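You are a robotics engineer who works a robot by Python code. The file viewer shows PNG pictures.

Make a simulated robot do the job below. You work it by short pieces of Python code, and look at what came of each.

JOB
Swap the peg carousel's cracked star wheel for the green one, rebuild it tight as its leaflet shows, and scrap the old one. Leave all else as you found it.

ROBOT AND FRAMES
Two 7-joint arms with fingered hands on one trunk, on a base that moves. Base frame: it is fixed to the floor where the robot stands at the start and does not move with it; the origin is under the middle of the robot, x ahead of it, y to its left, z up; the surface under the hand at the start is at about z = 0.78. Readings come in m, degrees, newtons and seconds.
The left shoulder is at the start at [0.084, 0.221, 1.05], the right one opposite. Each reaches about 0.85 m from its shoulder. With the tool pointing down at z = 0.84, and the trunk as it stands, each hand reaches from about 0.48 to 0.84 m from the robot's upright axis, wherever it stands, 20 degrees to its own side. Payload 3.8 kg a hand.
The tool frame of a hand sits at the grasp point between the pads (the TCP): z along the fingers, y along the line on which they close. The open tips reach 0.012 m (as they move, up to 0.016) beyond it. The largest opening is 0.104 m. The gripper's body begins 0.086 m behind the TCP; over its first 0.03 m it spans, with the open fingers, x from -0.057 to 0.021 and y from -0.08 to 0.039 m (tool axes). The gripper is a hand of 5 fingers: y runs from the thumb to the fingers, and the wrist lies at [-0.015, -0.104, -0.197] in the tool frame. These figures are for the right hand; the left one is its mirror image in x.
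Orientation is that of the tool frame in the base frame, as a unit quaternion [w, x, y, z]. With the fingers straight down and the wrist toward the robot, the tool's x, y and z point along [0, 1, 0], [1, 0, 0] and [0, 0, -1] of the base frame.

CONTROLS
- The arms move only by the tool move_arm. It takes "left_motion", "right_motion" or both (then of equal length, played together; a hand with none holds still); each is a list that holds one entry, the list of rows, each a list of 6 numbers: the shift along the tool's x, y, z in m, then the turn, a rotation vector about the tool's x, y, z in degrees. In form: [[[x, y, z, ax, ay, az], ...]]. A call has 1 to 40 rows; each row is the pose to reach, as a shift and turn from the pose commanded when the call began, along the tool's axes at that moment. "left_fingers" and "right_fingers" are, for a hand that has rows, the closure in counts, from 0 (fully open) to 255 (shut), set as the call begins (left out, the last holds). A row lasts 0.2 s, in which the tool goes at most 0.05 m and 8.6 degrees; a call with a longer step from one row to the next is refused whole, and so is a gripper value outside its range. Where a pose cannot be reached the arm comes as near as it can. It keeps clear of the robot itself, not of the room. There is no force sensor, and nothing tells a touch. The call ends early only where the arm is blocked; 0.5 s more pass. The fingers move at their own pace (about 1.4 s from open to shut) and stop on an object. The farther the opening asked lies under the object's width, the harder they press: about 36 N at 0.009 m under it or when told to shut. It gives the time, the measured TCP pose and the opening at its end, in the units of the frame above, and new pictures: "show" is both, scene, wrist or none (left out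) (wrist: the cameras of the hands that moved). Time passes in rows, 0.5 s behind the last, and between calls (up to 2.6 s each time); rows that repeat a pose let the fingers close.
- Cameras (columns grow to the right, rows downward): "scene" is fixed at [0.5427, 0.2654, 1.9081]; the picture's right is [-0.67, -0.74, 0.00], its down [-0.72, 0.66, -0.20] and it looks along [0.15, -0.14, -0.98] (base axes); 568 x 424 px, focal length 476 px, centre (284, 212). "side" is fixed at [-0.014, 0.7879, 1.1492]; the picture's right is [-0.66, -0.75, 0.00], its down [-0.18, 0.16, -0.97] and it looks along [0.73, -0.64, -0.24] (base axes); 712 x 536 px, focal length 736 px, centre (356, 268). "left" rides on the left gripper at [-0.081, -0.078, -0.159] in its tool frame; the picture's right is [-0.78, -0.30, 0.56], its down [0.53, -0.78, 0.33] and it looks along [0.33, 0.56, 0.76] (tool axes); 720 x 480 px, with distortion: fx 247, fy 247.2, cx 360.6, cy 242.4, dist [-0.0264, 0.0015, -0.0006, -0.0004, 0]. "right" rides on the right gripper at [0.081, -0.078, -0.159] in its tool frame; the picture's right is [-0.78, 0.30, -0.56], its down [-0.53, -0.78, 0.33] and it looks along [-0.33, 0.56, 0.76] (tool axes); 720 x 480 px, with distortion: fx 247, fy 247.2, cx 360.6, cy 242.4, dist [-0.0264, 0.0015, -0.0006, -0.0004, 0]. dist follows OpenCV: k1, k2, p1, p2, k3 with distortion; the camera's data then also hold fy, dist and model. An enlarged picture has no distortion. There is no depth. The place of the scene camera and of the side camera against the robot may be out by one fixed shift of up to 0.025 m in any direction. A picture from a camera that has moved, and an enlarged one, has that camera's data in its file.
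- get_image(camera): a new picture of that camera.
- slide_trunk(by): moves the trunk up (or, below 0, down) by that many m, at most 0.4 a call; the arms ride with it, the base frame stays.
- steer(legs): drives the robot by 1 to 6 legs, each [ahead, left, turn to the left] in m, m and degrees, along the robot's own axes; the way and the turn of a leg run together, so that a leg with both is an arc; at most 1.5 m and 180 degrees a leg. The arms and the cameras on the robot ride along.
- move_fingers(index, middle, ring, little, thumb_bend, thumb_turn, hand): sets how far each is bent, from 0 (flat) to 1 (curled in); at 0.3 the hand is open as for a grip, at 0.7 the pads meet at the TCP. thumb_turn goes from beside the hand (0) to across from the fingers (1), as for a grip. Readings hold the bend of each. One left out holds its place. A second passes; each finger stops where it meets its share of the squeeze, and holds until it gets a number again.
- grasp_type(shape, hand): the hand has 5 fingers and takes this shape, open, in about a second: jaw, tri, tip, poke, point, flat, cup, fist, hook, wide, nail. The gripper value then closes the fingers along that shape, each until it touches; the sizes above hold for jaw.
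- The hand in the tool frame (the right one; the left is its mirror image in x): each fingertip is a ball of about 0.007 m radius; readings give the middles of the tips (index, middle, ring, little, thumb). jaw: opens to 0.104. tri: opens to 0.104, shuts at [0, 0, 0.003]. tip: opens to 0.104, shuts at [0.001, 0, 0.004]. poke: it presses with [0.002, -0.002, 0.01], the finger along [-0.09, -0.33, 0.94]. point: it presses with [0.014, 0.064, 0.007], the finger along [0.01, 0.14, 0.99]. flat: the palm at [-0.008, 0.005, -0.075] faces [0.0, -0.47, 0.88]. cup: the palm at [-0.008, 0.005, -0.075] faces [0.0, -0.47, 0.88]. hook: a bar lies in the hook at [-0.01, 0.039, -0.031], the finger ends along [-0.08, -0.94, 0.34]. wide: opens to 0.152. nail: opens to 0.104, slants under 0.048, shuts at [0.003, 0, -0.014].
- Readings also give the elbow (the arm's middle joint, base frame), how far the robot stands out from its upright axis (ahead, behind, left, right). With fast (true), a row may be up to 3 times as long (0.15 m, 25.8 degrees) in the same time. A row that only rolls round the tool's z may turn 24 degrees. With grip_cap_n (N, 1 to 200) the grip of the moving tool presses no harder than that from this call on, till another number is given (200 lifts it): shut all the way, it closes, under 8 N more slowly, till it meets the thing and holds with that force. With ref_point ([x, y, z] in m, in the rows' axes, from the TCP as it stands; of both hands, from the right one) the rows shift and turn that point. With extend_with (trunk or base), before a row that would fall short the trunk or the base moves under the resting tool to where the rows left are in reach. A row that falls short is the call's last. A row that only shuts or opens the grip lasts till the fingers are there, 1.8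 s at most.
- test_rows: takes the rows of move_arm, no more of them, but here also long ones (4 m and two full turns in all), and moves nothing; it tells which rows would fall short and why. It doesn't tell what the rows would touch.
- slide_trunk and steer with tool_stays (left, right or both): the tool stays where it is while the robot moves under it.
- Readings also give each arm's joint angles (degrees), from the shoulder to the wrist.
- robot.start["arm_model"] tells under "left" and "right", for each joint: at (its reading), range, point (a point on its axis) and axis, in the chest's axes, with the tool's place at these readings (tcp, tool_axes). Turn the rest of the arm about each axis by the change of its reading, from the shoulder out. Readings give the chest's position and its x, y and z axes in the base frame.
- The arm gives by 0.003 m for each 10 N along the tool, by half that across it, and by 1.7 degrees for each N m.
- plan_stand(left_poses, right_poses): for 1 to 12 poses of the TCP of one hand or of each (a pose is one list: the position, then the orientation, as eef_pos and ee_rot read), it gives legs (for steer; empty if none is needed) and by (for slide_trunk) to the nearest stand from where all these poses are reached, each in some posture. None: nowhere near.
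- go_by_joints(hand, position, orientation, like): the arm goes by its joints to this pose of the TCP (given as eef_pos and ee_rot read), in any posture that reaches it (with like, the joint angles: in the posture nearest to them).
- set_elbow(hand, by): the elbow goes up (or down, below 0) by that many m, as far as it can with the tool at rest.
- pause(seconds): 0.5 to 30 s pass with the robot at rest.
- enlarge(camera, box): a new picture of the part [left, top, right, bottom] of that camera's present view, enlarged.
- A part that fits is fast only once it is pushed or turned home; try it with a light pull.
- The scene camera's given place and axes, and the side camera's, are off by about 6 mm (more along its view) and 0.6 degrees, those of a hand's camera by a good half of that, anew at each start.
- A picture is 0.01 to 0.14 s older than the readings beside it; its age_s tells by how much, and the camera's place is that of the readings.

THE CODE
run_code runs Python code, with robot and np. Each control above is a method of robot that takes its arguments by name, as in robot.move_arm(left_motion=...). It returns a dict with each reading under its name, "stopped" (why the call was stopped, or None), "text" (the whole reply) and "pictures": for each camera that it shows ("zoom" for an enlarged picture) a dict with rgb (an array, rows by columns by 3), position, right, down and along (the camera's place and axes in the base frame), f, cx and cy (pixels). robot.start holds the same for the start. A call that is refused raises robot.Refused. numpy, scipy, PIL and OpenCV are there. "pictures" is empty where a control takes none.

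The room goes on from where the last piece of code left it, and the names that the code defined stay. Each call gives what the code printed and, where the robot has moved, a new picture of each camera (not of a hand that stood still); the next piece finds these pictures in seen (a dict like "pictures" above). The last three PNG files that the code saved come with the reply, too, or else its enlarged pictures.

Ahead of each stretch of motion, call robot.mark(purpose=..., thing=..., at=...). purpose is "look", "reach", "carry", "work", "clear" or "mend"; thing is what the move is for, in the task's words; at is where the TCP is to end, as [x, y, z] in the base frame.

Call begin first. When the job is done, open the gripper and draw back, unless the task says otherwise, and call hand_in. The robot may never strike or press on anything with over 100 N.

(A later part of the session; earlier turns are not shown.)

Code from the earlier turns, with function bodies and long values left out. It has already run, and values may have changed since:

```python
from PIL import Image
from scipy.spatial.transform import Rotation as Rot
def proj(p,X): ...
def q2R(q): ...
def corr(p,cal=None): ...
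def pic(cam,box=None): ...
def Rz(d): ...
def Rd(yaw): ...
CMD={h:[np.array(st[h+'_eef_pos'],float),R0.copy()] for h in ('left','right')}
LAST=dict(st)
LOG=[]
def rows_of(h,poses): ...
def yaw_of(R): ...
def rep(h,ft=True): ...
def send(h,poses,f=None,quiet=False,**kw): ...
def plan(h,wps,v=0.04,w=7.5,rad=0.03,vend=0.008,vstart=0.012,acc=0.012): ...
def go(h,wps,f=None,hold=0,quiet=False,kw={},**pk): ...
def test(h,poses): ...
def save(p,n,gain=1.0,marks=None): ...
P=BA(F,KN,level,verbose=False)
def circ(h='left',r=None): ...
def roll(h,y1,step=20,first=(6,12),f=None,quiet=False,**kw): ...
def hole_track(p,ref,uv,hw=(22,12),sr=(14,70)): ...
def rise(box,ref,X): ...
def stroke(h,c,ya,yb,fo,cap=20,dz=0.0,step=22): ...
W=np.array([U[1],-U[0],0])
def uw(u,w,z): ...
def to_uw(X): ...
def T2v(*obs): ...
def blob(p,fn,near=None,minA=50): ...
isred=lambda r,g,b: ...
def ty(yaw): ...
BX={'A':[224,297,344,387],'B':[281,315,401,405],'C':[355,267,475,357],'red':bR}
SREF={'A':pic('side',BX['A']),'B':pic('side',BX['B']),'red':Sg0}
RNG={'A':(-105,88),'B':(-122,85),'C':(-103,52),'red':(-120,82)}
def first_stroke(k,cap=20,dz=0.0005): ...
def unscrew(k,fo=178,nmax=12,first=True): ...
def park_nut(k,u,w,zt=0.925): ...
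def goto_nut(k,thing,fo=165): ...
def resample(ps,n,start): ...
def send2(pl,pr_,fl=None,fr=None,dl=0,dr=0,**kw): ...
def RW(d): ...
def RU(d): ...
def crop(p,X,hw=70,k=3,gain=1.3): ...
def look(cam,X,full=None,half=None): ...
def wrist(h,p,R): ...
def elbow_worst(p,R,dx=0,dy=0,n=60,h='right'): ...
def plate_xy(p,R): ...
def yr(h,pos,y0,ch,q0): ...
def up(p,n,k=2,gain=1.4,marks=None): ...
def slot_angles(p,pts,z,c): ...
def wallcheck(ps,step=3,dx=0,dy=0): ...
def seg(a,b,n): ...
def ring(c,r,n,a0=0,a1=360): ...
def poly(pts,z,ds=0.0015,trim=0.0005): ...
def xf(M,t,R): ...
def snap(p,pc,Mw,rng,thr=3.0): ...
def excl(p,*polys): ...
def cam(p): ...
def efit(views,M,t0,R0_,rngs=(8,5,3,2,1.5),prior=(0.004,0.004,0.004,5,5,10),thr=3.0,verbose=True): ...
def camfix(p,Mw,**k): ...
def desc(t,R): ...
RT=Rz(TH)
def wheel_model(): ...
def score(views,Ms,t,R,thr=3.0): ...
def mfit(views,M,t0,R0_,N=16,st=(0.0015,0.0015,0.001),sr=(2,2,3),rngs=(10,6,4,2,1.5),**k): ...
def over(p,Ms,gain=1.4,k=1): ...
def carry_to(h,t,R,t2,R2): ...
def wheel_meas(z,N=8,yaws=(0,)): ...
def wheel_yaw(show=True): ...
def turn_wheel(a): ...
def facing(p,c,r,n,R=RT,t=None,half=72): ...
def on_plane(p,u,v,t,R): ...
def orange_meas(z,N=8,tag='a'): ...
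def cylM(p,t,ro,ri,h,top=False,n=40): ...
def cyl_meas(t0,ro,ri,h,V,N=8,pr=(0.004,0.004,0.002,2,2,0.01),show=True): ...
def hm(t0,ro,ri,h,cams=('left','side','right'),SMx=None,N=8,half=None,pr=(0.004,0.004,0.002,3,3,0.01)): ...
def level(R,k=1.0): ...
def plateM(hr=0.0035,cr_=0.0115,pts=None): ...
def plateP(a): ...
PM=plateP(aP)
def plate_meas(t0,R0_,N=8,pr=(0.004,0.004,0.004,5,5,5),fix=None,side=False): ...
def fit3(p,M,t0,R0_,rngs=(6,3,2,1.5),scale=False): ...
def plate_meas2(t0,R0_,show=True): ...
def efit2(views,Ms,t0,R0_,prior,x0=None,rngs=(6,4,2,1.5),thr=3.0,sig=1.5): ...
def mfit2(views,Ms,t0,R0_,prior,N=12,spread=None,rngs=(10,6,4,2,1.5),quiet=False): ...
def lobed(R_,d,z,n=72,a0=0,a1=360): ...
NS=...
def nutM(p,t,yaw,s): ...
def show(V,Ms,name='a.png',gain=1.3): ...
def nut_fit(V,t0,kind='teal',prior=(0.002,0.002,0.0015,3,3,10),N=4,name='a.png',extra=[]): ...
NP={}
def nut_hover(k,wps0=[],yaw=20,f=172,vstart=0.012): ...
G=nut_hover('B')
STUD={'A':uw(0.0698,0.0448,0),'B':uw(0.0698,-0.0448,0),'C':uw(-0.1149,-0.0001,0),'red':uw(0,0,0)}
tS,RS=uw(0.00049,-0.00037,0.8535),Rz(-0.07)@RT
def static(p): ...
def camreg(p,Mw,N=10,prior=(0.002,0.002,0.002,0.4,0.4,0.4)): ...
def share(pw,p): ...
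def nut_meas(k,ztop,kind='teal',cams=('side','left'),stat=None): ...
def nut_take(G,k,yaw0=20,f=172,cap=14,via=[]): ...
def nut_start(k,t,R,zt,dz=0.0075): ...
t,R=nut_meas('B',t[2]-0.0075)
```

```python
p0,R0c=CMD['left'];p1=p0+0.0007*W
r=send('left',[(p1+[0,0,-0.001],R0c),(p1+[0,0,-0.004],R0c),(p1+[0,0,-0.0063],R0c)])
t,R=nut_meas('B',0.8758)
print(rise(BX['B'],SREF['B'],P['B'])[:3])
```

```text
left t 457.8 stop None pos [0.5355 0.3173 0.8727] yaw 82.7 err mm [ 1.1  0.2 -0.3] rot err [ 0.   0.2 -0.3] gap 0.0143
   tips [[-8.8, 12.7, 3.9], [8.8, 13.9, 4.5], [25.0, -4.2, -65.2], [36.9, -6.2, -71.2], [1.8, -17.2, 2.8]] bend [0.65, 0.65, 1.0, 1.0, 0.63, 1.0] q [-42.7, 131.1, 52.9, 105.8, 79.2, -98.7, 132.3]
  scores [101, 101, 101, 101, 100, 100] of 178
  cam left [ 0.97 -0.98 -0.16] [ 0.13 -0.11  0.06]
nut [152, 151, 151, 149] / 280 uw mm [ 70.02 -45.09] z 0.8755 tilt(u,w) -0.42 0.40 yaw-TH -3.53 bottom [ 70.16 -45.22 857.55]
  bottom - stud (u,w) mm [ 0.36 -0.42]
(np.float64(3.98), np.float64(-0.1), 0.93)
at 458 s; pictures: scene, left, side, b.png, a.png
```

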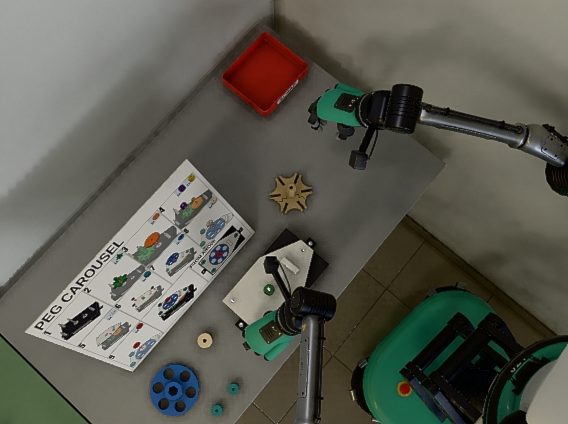

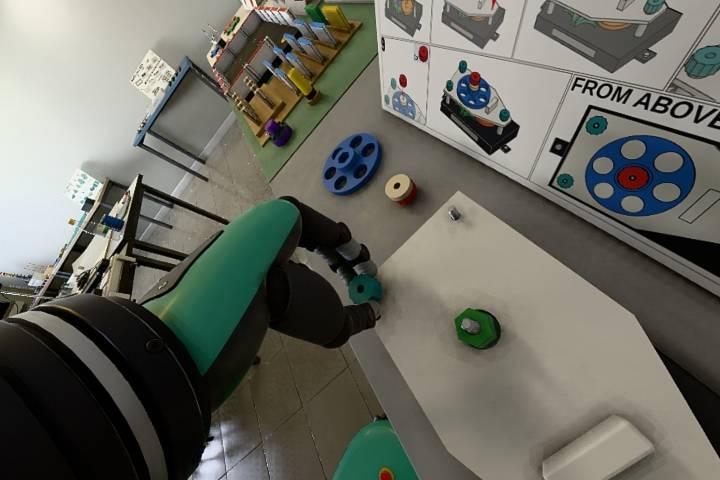

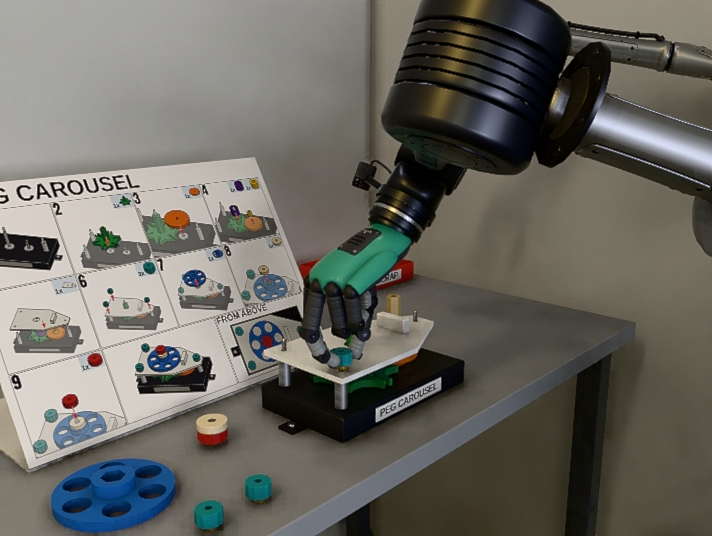

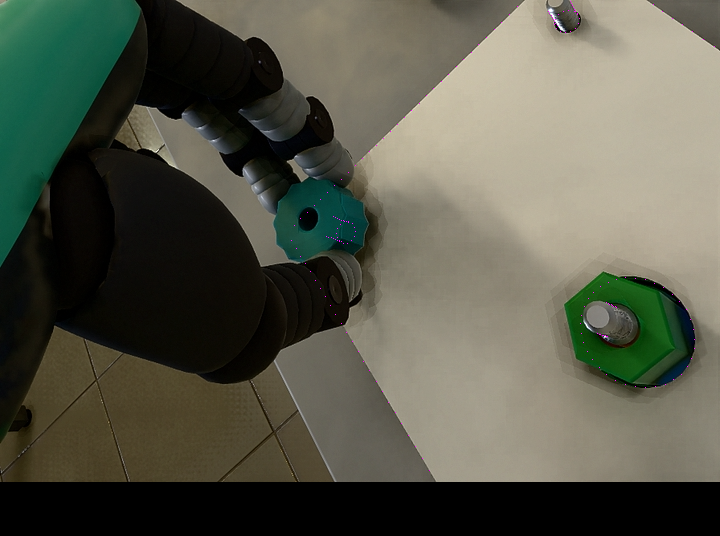

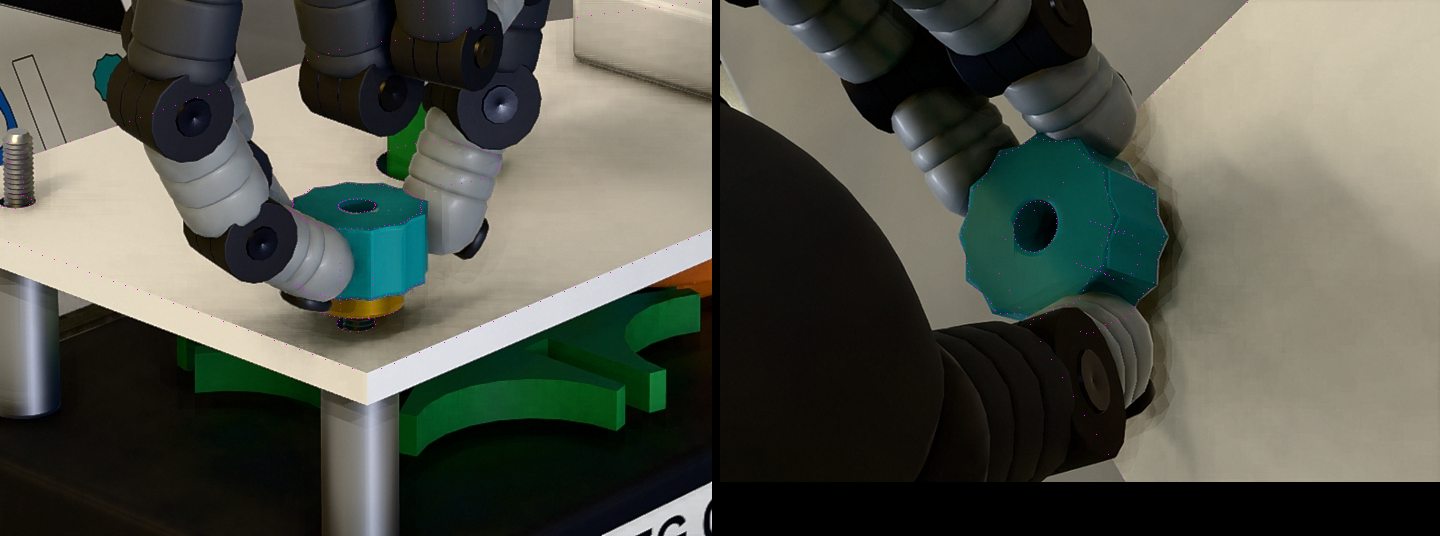

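```python
def first_down(k,c,cap=16):
    ya=yaw_of(CMD['left'][1]);yb=RNG[k][0];D=ya-yb;n=int(np.ceil((D-28)/22))
    ps=[(c,Rd(ya-6)),(c,Rd(ya-18))]+[(c,Rd(ya-18-(D-28)*i/n)) for i in range(1,n+1)]+[(c,Rd(yb))]
    r=robot.test_rows(left_motion=[rows_of('left',ps)])
    if not r['text'].startswith('every row'): print(r['text']);return None
    return send('left',ps,255,grip_cap_n=cap)
cB=np.array([0.5337,0.3174,CMD['left'][0][2]-0.001])
robot.mark(purpose='work',thing='teal nut',at=[float(cB[0]),float(cB[1]),0.869])
r=first_down('B',cB)
x=rise(BX['B'],SREF['B'],P['B']);print(x[:3]);Image.fromarray(np.hstack([x[3]['rgb'],np.pad(look('left',P['B'])['rgb'],((0,54),(0,0),(0,0)))])).save('a.png')
```

```text
left hand would fall short: row 11, 12 (row 11: joint 2, 7 at its end (1 is at the shoulder); short by 0.002 m and 103.0 degrees; another posture of the arm reaches the last pose; with extend_with the robot looks for a place from which the rows are in reach)
left fingertips at the last pose, as now bent (base frame): [[0.52, 0.312, 0.868], [0.534, 0.301, 0.868], [0.557, 0.308, 0.937], [0.569, 0.303, 0.942], [0.545, 0.331, 0.869]]
(np.float64(3.98), np.float64(-0.1), 0.93)
at 458 s; pictures: scene, side, a.png
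```

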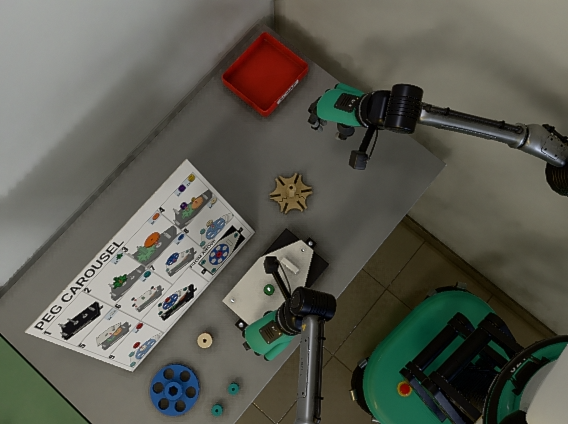

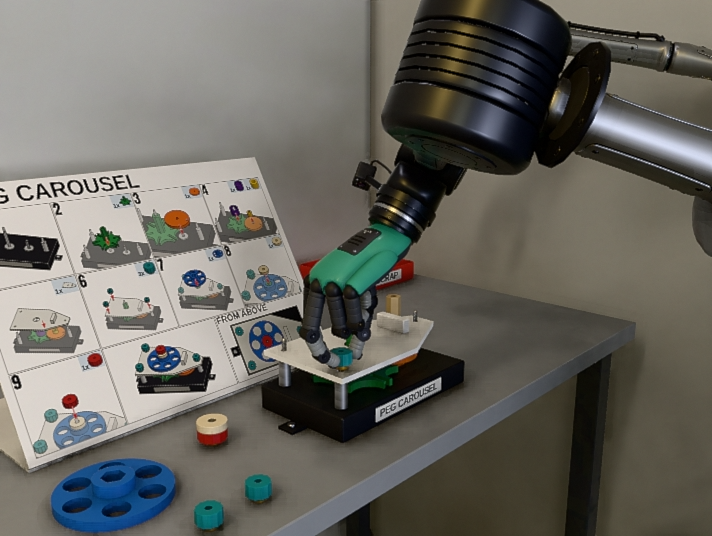

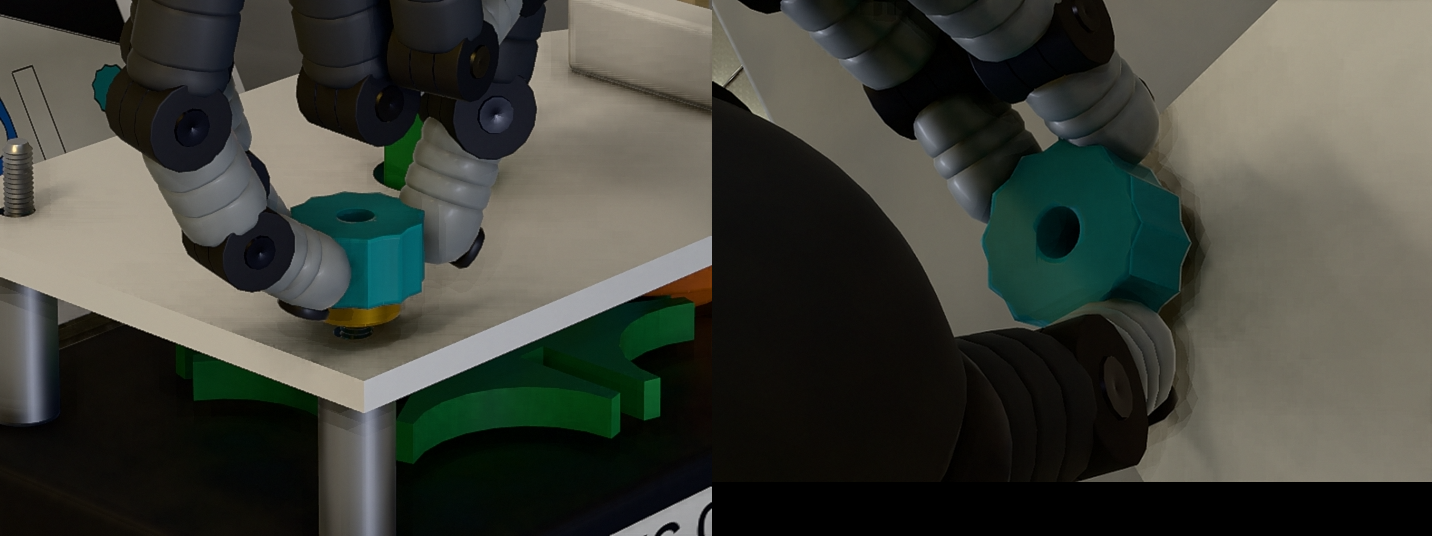

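```python
def rows_unw(h,poses):
    rows=rows_of(h,poses);prev=np.zeros(3)
    for r_ in rows:
        v=np.array(r_[3:]);a=np.linalg.norm(v)
        if a>1e-6:
            v2=v*(1-360/a)
            if np.linalg.norm(v2-prev)<np.linalg.norm(v-prev): v=v2
        r_[3:]=map(float,v);prev=v
    return rows
ya=yaw_of(CMD['left'][1]);yb=-122;D=ya-yb;n=int(np.ceil((D-28)/22));c=cB
ps=[(c,Rd(ya-6)),(c,Rd(ya-18))]+[(c,Rd(ya-18-(D-28)*i/n)) for i in range(1,n+1)]+[(c,Rd(yb))]
print(np.round(rows_of('left',ps)[-3:],3),np.round(rows_unw('left',ps)[-3:],3))
print(robot.test_rows(left_motion=[rows_unw('left',ps)])['text'])
for l in LOG[30:52]: print(l['time_s'],np.round(to_uw(l['left_eef_pos'])*1000),round(yaw_of(q2R(l['left_ee_rot'])),1),l['left_joint angles'],l['stopped'])
```

```text
[[   0.001    0.       0.001    1.289   -0.353  175.328]
 [   0.001    0.       0.001   -1.147    0.538 -164.996]
 [   0.001    0.       0.001   -1.046    0.607 -154.996]] [[  0.001   0.      0.001   1.289  -0.353 175.328]
 [  0.001   0.      0.001   1.356  -0.636 194.994]
 [  0.001   0.      0.001   1.383  -0.803 204.993]]
every row is in reach
left fingertips at the last pose, as now bent (base frame): [[0.52, 0.312, 0.868], [0.534, 0.301, 0.868], [0.557, 0.308, 0.937], [0.569, 0.303, 0.942], [0.545, 0.331, 0.869]]
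86.0 [307.  21. 804.] 20.0 [-35.3, 98.2, 38.2, 84.5, 79.6, -44.1, 28.1] None
90.6 [ 70. -43. 869.] -122.0 [-53.9, 128.4, 58.1, 67.6, 142.4, -95.4, -112.2] None
94.4 [ 69. -45. 869.] 85.1 [-41.2, 131.2, 51.3, 105.1, 81.0, -98.5, 133.2] None
98.2 [ 70. -44. 870.] -122.3 [-54.0, 128.3, 58.4, 67.6, 142.2, -95.6, -112.1] None
101.6 [ 69. -43. 870.] 85.3 [-39.9, 132.4, 49.4, 104.8, 82.3, -97.7, 133.5] None
105.5 [ 70. -45. 870.] -122.2 [-53.2, 128.6, 57.1, 67.8, 142.9, -95.3, -112.3] None
108.7 [ 69. -42. 871.] 85.1 [-37.6, 133.7, 47.0, 104.7, 83.9, -96.6, 133.4] None
112.5 [ 70. -43. 871.] -121.9 [-52.1, 128.9, 55.2, 67.8, 144.1, -94.7, -112.9] None
115.8 [ 69. -44. 872.] 84.7 [-37.8, 133.5, 46.7, 104.9, 83.6, -96.0, 133.4] None
119.6 [ 70. -45. 871.] -121.9 [-52.5, 128.9, 55.6, 67.8, 143.8, -94.8, -112.7] None
123.3 [ 69. -44. 874.] 84.8 [-34.4, 135.1, 43.2, 105.0, 86.0, -94.0, 133.2] None
127.1 [ 70. -45. 873.] -122.3 [-50.9, 129.2, 53.7, 68.1, 144.9, -94.5, -113.1] None
130.3 [ 69. -45. 875.] 84.7 [-34.3, 136.0, 42.0, 105.1, 86.3, -93.1, 133.6] None
134.1 [ 69. -45. 872.] -122.3 [-50.8, 130.0, 52.3, 67.4, 145.9, -94.4, -114.0] None
137.9 [ 69. -43. 875.] 85.0 [-32.4, 137.3, 40.0, 104.7, 88.2, -92.0, 133.3] None
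141.9 [ 70. -45. 873.] -122.2 [-50.6, 130.1, 51.8, 67.3, 146.1, -94.2, -114.1] None
145.3 [ 70. -45. 876.] 85.1 [-33.2, 135.8, 41.7, 105.1, 86.9, -93.0, 133.5] None
148.5 [160. -80. 797.] 20.0 [-14.6, 76.8, 25.1, 123.7, 49.1, -67.8, 52.5] None
150.0 [161. -79. 797.] 20.0 [-14.6, 76.8, 25.1, 123.7, 49.1, -67.8, 52.5] None
154.4 [ 71.  46. 869.] -104.9 [-66.1, 146.7, 64.3, 28.8, 146.3, -100.3, -109.7] None
158.6 [ 68.  46. 869.] 86.1 [-48.7, 144.8, 51.0, 78.6, 84.1, -92.5, 122.3] None
162.3 [ 70.  44. 870.] -102.1 [-66.7, 143.1, 70.6, 33.8, 141.4, -97.8, -105.0] None
at 458 s; pictures: scene, side
```

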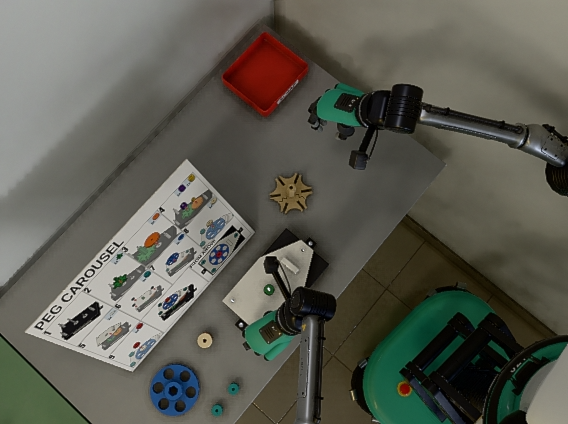

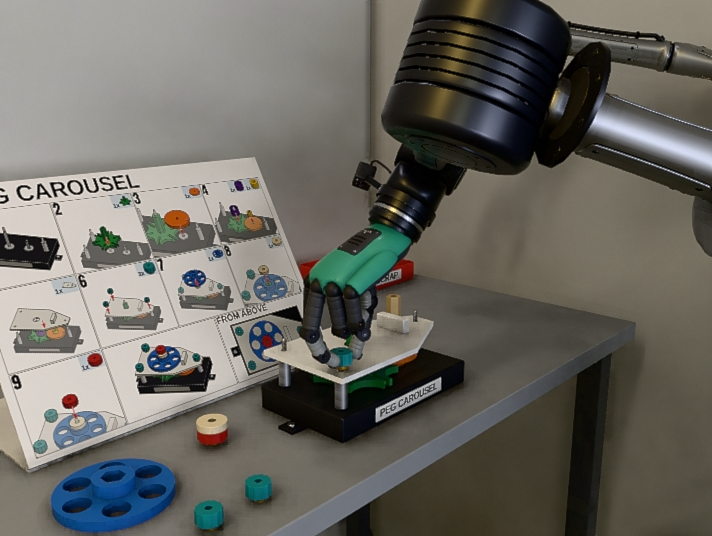

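```python
def first_down(k,c,cap=16):
    ya=yaw_of(CMD['left'][1]);yb=RNG[k][0];D=ya-yb;n=int(np.ceil((D-28)/22))
    ps=[(c,Rd(ya-6)),(c,Rd(ya-18))]+[(c,Rd(ya-18-(D-28)*i/n)) for i in range(1,n+1)]+[(c,Rd(yb))]
    r=robot.test_rows(left_motion=[rows_unw('left',ps)])
    if not r['text'].startswith('every row'): print(r['text']);return None
    return send('left',ps,255,grip_cap_n=cap)
def nshow(k,name='a.png'):
    x=rise(BX[k],SREF[k],P[k]);L=look('left',P[k]);Image.fromarray(np.hstack([x[3]['rgb'],np.pad(L['rgb'],((0,536-L['rgb'].shape[0]),(0,0),(0,0)))])).save(name);print('rise',x[:3]);return x[0],x[3],L
r=first_down('B',cB)
x=nshow('B')
```

```text
left t 460.5 stop None pos [0.5338 0.3196 0.8723] yaw -121.9 err mm [0.1 2.2 0.3] rot err [ 0.1 -0.4  0.1] gap 0.0142
   tips [[-9.7, 13.2, 4.1], [8.8, 14.8, 2.4], [25.0, -4.2, -65.2], [36.9, -6.2, -71.2], [0.1, -16.9, 3.0]] bend [0.65, 0.65, 1.0, 1.0, 0.63, 1.0] q [-53.5, 128.3, 58.4, 68.8, 142.1, -94.7, -111.0]
rise (np.float64(3.41), np.float64(-0.1), 0.95)
at 461 s; pictures: scene, left, side, a.png
```

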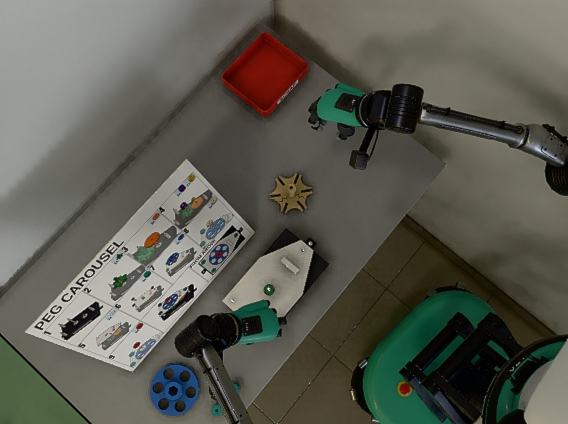

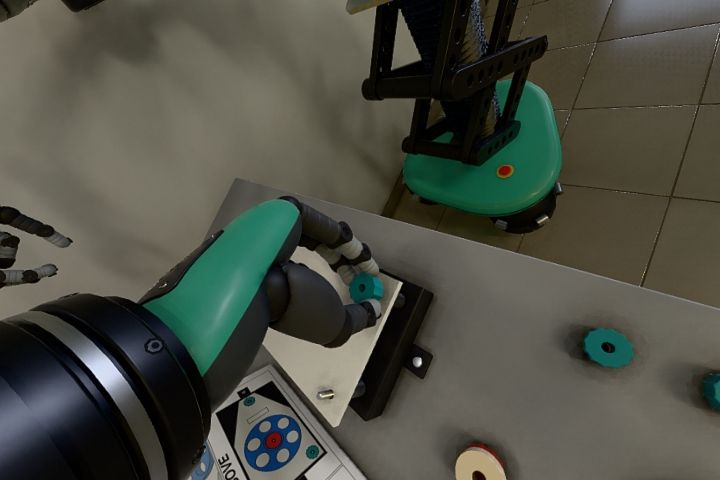

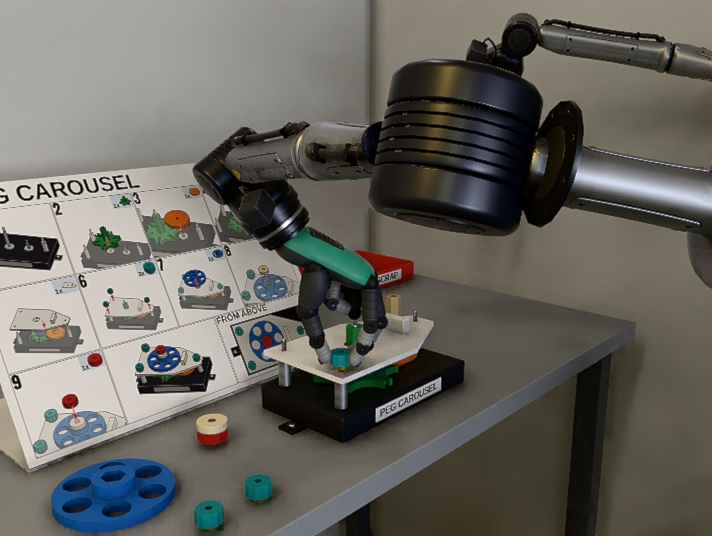

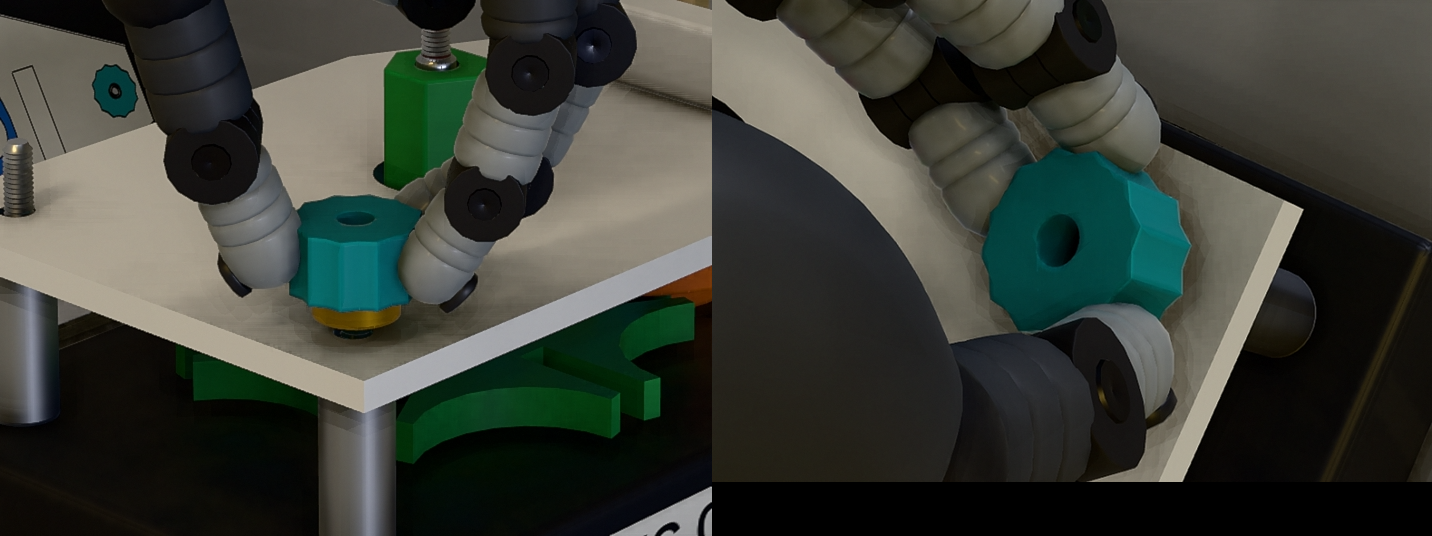

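```python
CXY={'B':np.array([0.5337,0.3174,0])}
def down(k,h,cap=20,fo=178,yb=None,z0=0.8690,step=22):
    ya=RNG[k][1];yb=RNG[k][0] if yb is None else yb
    r=stroke('left',CXY[k]+[0,0,z0+h/1000],ya,yb,fo,cap=cap,dz=-0.0006,step=step)
    x=nshow(k);return r,x
h=x[0]
for i in range(5):
    r,x=down('B',h)
    if r['stopped'] or not (0.4<h-x[0]<0.75): print('check',h,x[0]);h=x[0];break
    h=x[0]
```

```text
left t 467.6 stop None pos [0.5346 0.3173 0.8719] yaw -122.0 err mm [ 0.9 -0.1  0.1] rot err [-0.2  0.1 -0. ] gap 0.0129
   tips [[-9.3, 13.7, 4.1], [9.2, 12.9, 3.6], [24.9, -4.9, -64.9], [37.0, -5.8, -69.6], [-1.2, -16.6, 2.7]] bend [0.64, 0.65, 1.0, 1.0, 0.64, 1.0] q [-52.9, 129.1, 56.8, 68.1, 143.5, -94.7, -111.8]
rise (np.float64(2.86), np.float64(-0.1), 0.94)
left t 474.9 stop None pos [0.5338 0.3176 0.8712] yaw -122.0 err mm [ 0.1  0.2 -0.1] rot err [-0.1  0.  -0. ] gap 0.0149
   tips [[-9.3, 13.1, 4.4], [7.8, 15.7, 3.8], [24.7, -4.9, -65.4], [36.2, -6.4, -70.1], [0.6, -16.6, 2.7]] bend [0.64, 0.64, 1.0, 1.0, 0.63, 1.0] q [-52.8, 128.9, 56.6, 68.4, 143.3, -94.6, -111.8]
rise (np.float64(2.27), np.float64(0.0), 0.94)
left t 482.0 stop None pos [0.5334 0.3182 0.8703] yaw -121.9 err mm [-0.3  0.8 -0.4] rot err [ 0.1 -0.   0.1] gap 0.017
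   tips [[-8.8, 14.0, 2.6], [8.5, 14.0, 2.3], [26.2, -4.8, -64.5], [37.1, -6.1, -70.6], [-1.0, -16.1, 2.4]] bend [0.65, 0.65, 1.0, 1.0, 0.62, 1.0] q [-53.3, 129.1, 56.4, 68.3, 143.3, -94.1, -111.9]
rise (np.float64(1.72), np.float64(0.1), 0.94)
left t 489.2 stop None pos [0.5346 0.3185 0.8688] yaw -122.2 err mm [ 0.9  1.1 -1.3] rot err [ 0.1  0.1 -0.2] gap 0.0163
   tips [[-10.2, 12.9, 4.1], [10.1, 13.9, 2.4], [25.5, -3.8, -66.4], [37.0, -5.7, -69.7], [-1.5, -16.4, 2.4]] bend [0.65, 0.65, 1.0, 1.0, 0.62, 1.0] q [-50.8, 129.9, 52.8, 68.4, 145.4, -93.7, -113.0]
rise (np.float64(1.2), np.float64(-0.0), 0.91)
left t 496.8 stop None pos [0.5323 0.317  0.8696] yaw -121.9 err mm [-1.4 -0.4  0. ] rot err [-0.2  0.1  0.1] gap 0.0153
   tips [[-9.6, 14.1, 4.3], [8.8, 14.0, 4.3], [24.8, -4.4, -64.2], [37.2, -6.5, -69.9], [0.2, -16.3, 2.0]] bend [0.64, 0.65, 1.0, 1.0, 0.62, 1.0] q [-52.6, 129.8, 54.3, 67.8, 144.8, -93.7, -113.0]
rise (np.float64(0.6), np.float64(0.1), 0.93)
at 497 s; pictures: scene, side, a.png
```

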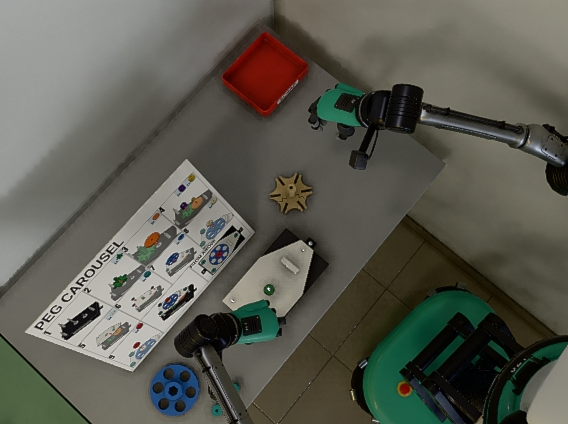

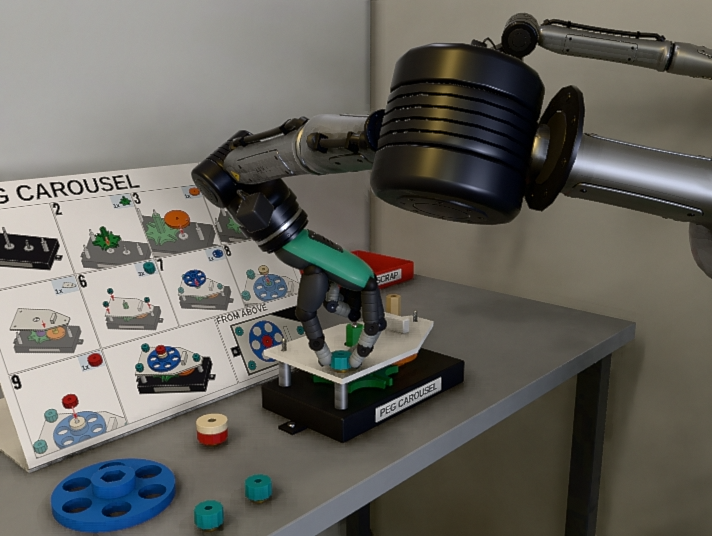

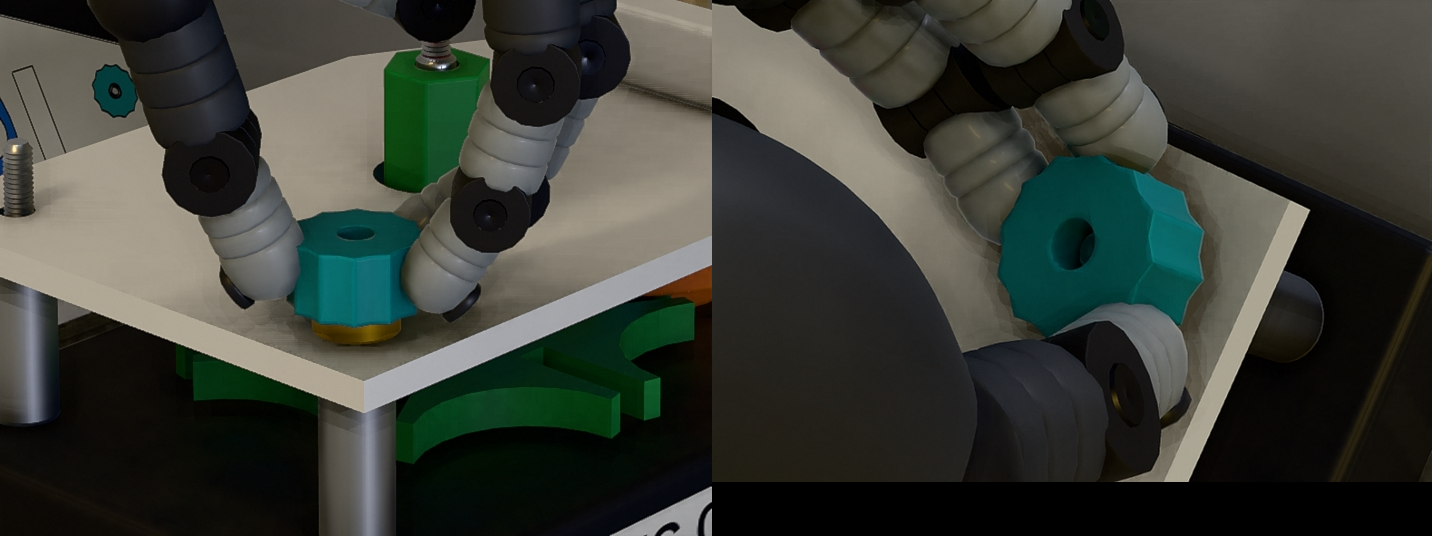

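```python
def phase(k,h,kind='teal',S=None):
    s=NS[kind];S=S or pic('side',BX[k]);t0=P[k]+[0,0,h/1000];c=[]
    for y in (0,7.5,15,22.5):
        Ms=[nutM(S,t0,y,s)];t,R=mfit2([S],Ms,t0,Rz(y),(0.0004,0.0004,0.0004,0.2,0.2,10),N=1,rngs=(5,3,2,1.5),quiet=True);c.append((score([S],Ms,t,R),t,R))
    c.sort(key=lambda o:-o[0]);_,t,R=c[0]
    return round(np.degrees(np.arctan2(R[1,0],R[0,0]))%30,1),[(int(o[0]),round(np.degrees(np.arctan2(o[2][1,0],o[2][0,0]))%30,1)) for o in c]
print(phase('B',h),'orig',phase('B',0,S=SREF['B']))
r,x=down('B',h);h=x[0]
print(phase('B',h))
```

```text
(np.float64(18.7), [(107, np.float64(18.7)), (106, np.float64(18.1)), (106, np.float64(19.1)), (102, np.float64(16.7))]) orig (np.float64(6.5), [(113, np.float64(6.5)), (113, np.float64(6.5)), (110, np.float64(8.0)), (82, np.float64(27.6))])
left t 504.0 stop None pos [0.5333 0.3183 0.8677] yaw -121.9 err mm [-0.4  0.9 -1.3] rot err [ 0.1 -0.   0.1] gap 0.0148
   tips [[-9.6, 13.4, 4.2], [9.9, 14.6, 4.1], [25.0, -4.0, -66.0], [37.2, -6.2, -70.0], [0.1, -15.6, 1.8]] bend [0.65, 0.65, 1.0, 1.0, 0.63, 1.0] q [-51.3, 130.1, 52.4, 68.2, 145.6, -93.2, -113.4]
rise (np.float64(0.06), np.float64(0.1), 0.92)
(np.float64(23.1), [(111, np.float64(23.1)), (110, np.float64(23.2)), (109, np.float64(22.9)), (77, np.float64(4.9))])
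at 504 s; pictures: scene, side, a.png
```

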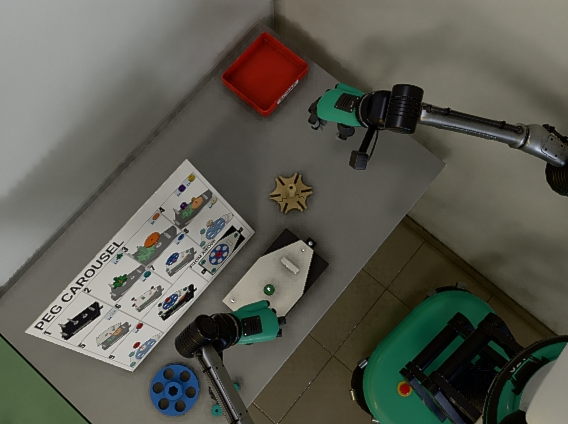

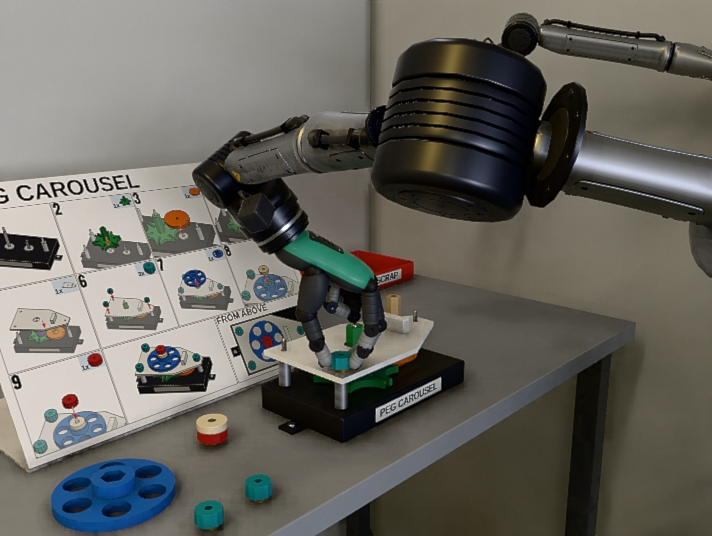

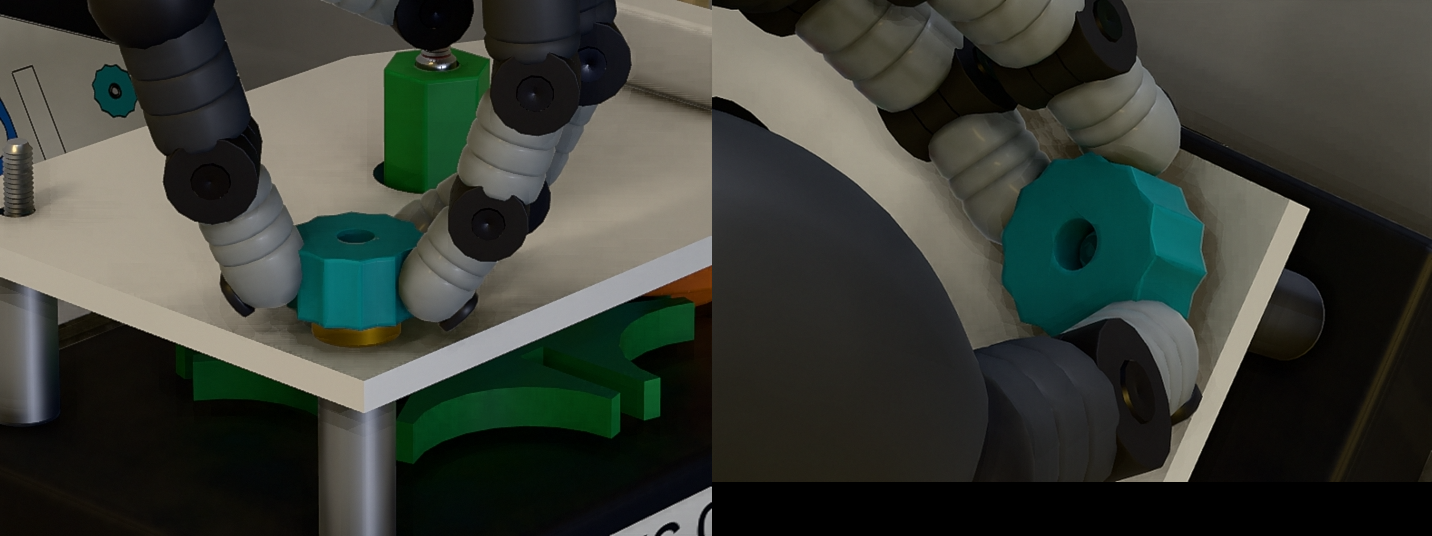

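```python
r=stroke('left',CXY['B']+[0,0,0.8690],80,15,178,cap=25,dz=-0.0004,step=12)
x=nshow('B');h=x[0];print(phase('B',h))
```

```text
left t 510.3 stop None pos [0.5336 0.3183 0.8667] yaw 14.8 err mm [-0.1  0.9 -1.9] rot err [ 0.3 -0.2 -0.2] gap 0.0147
   tips [[-9.4, 13.9, 3.7], [9.1, 13.8, 3.2], [24.9, -4.7, -65.1], [37.1, -6.3, -70.4], [-0.9, -16.4, 2.6]] bend [0.64, 0.65, 1.0, 1.0, 0.63, 1.0] q [-20.3, 109.1, 32.3, 122.0, 65.5, -60.6, 69.1]
rise (np.float64(-0.08), np.float64(0.3), 0.85)
(np.float64(27.4), [(97, np.float64(27.4)), (96, np.float64(0.6)), (96, np.float64(26.4)), (82, np.float64(15.7))])
at 510 s; pictures: scene, left, side, a.png
```

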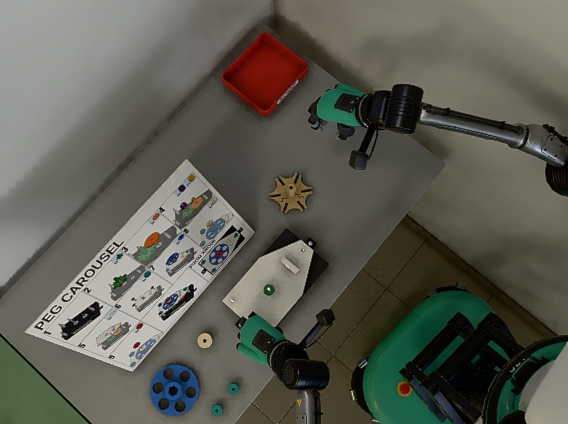

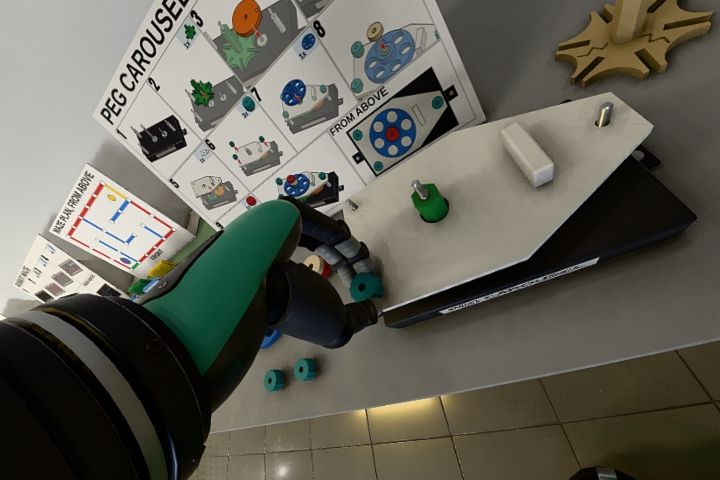

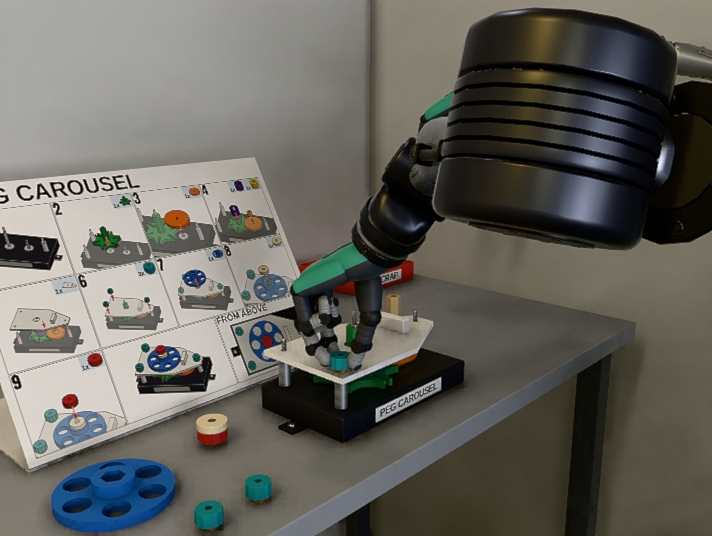

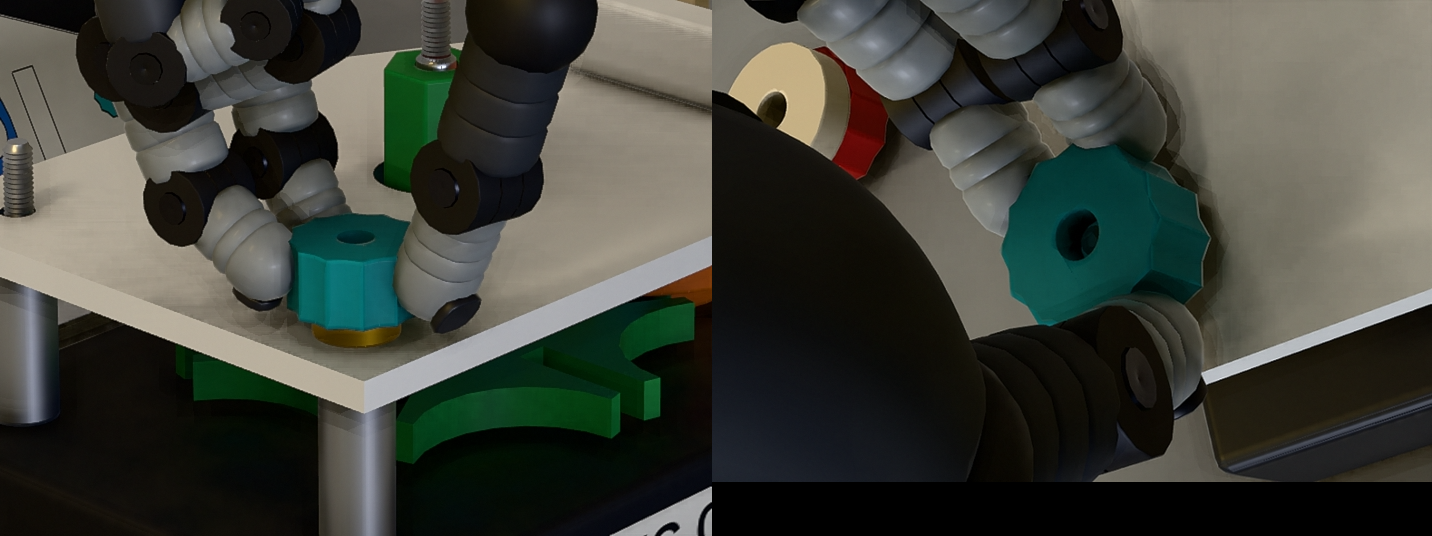

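```python
def phaseL(k,h,kind='teal',hand='left',name=None):
    s=NS[kind];t0=P[k]+[0,0,h/1000];L=look(hand,t0);c=[]
    for y in (0,7.5,15,22.5):
        Ms=[nutM(L,t0,y,s)];t,R=mfit2([L],Ms,t0,Rz(y),(0.002,0.002,0.001,0.6,0.6,10),N=4,spread=(.0012,.0012,.0005,.3,.3,3),quiet=True);c.append((score([L],Ms,t,R),t,R,Ms))
    c.sort(key=lambda o:-o[0]);_,t,R,Ms=c[0]
    if name: show([L],[[xf(Ms[0],t,R)]],name)
    return round(np.degrees(np.arctan2(R[1,0],R[0,0]))%30,1),[(int(o[0]),float(round(np.degrees(np.arctan2(o[2][1,0],o[2][0,0]))%30,1))) for o in c]
print(phaseL('B',h))
r=roll('left',-5,step=8,first=(4,))
x=nshow('B');h=x[0];print(phase('B',h),phaseL('B',h,name='b.png'))
```

```text
(np.float64(29.7), [(79, 29.7), (78, 29.9), (76, 0.1), (71, 21.4)])
left t 511.3 stop None pos [0.5341 0.3185 0.8667] yaw -5.0 err mm [ 0.4  1.1 -1.9] rot err [ 0.4 -0.1 -0. ] gap 0.0146
   tips [[-7.1, 14.1, 3.9], [10.0, 12.3, 3.0], [25.2, -5.1, -66.4], [37.1, -6.3, -70.4], [-2.3, -15.6, 3.0]] bend [0.65, 0.66, 1.0, 1.0, 0.63, 1.0] q [-18.1, 103.4, 30.9, 119.1, 75.0, -51.6, 40.1]
rise (np.float64(-0.12), np.float64(-0.1), 0.9)
(np.float64(13.0), [(86, np.float64(13.0)), (84, np.float64(13.6)), (83, np.float64(13.6)), (71, np.float64(28.7))]) (np.float64(12.1), [(84, 12.1), (84, 12.4), (80, 9.8), (52, 23.2)])
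at 511 s; pictures: scene, left, side, a.png, b.png
```

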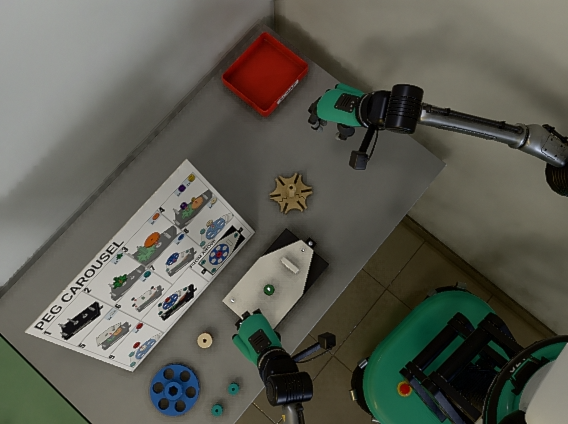

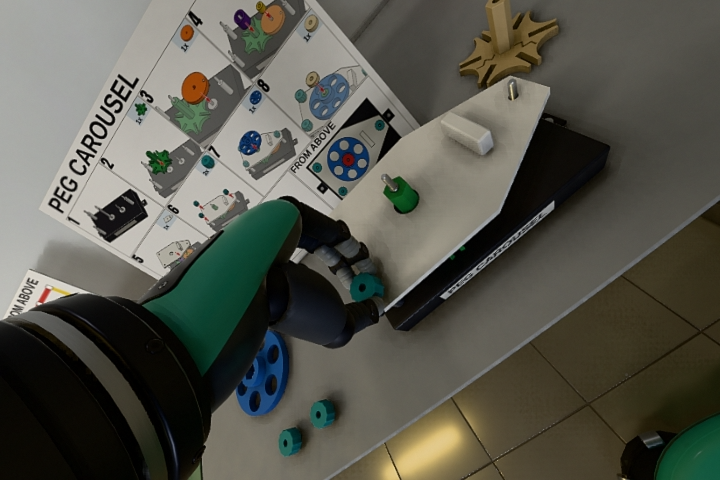

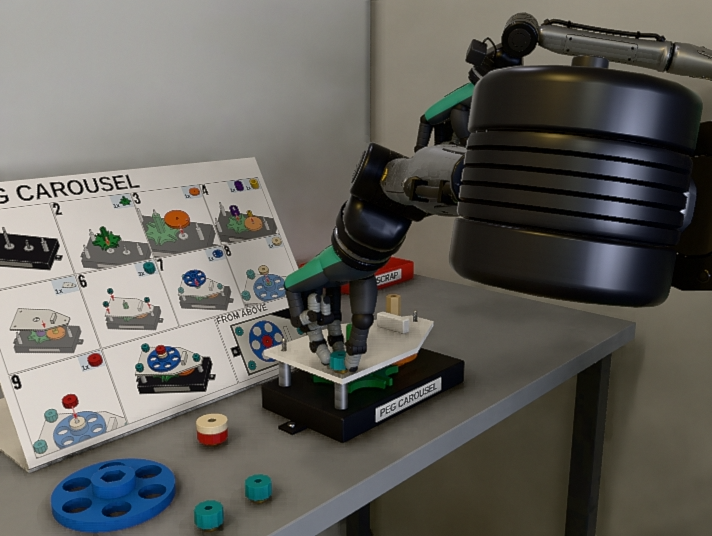

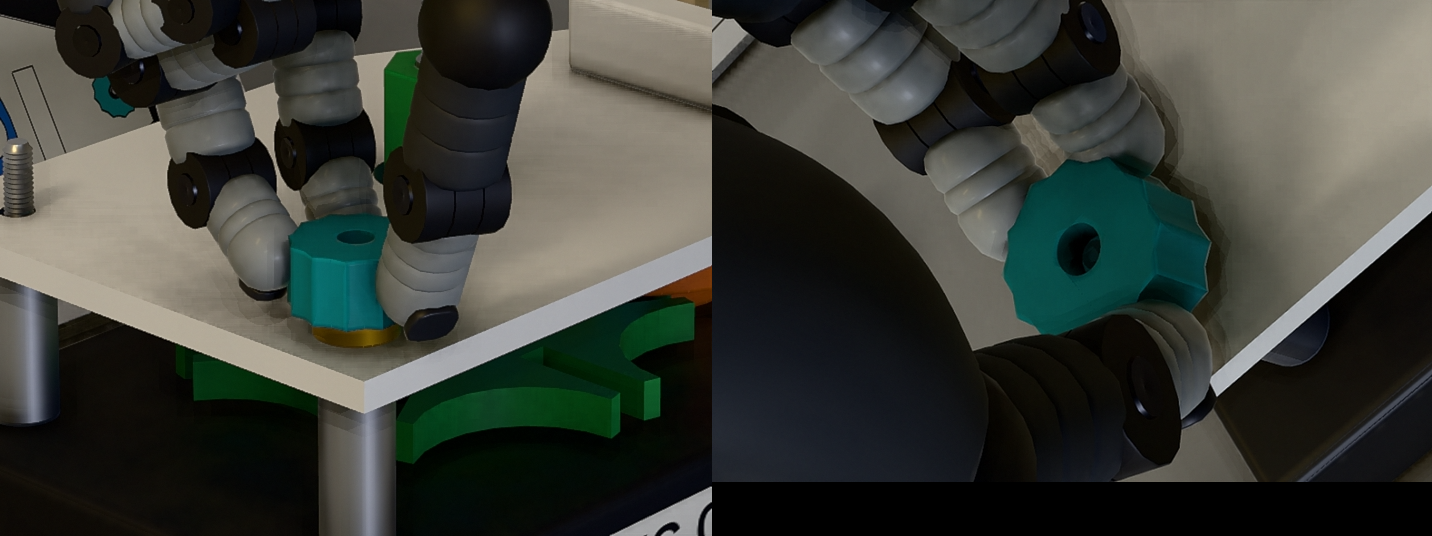

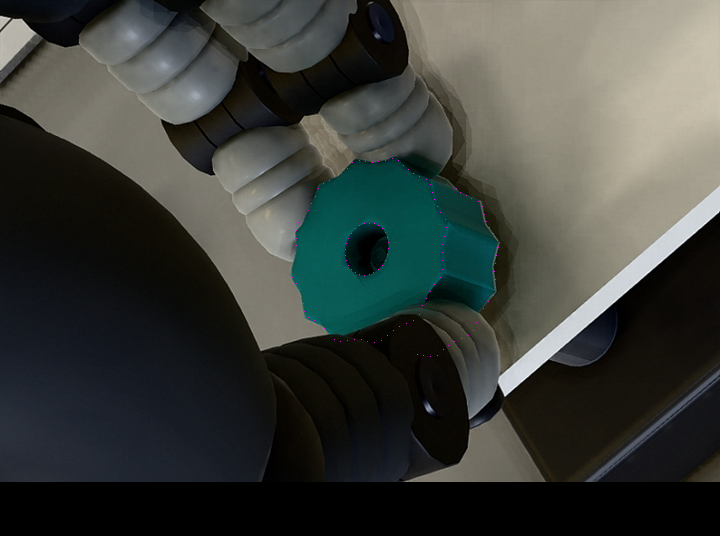

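```python
r=roll('left',-25,step=8,first=(4,))
x=nshow('B');h=x[0];print(phase('B',h),phaseL('B',h))
```

```text
left t 512.6 stop None pos [0.5344 0.3189 0.8678] yaw -25.0 err mm [ 0.7  1.5 -0.8] rot err [ 0.1 -0.4 -0. ] gap 0.0138
   tips [[-9.1, 13.9, 4.3], [9.1, 12.8, 4.6], [25.2, -5.1, -66.4], [37.1, -6.3, -70.4], [-2.3, -15.6, 3.0]] bend [0.64, 0.66, 1.0, 1.0, 0.63, 1.0] q [-19.3, 101.7, 31.9, 113.2, 93.9, -46.6, 5.7]
rise (np.float64(-0.94), np.float64(11.2), 0.47)
(np.float64(21.9), [(60, np.float64(21.9)), (60, np.float64(23.8)), (59, np.float64(22.2)), (45, np.float64(7.0))]) (np.float64(22.8), [(83, 22.8), (80, 22.2), (80, 22.6), (80, 22.5)])
at 513 s; pictures: scene, left, side, a.png
```

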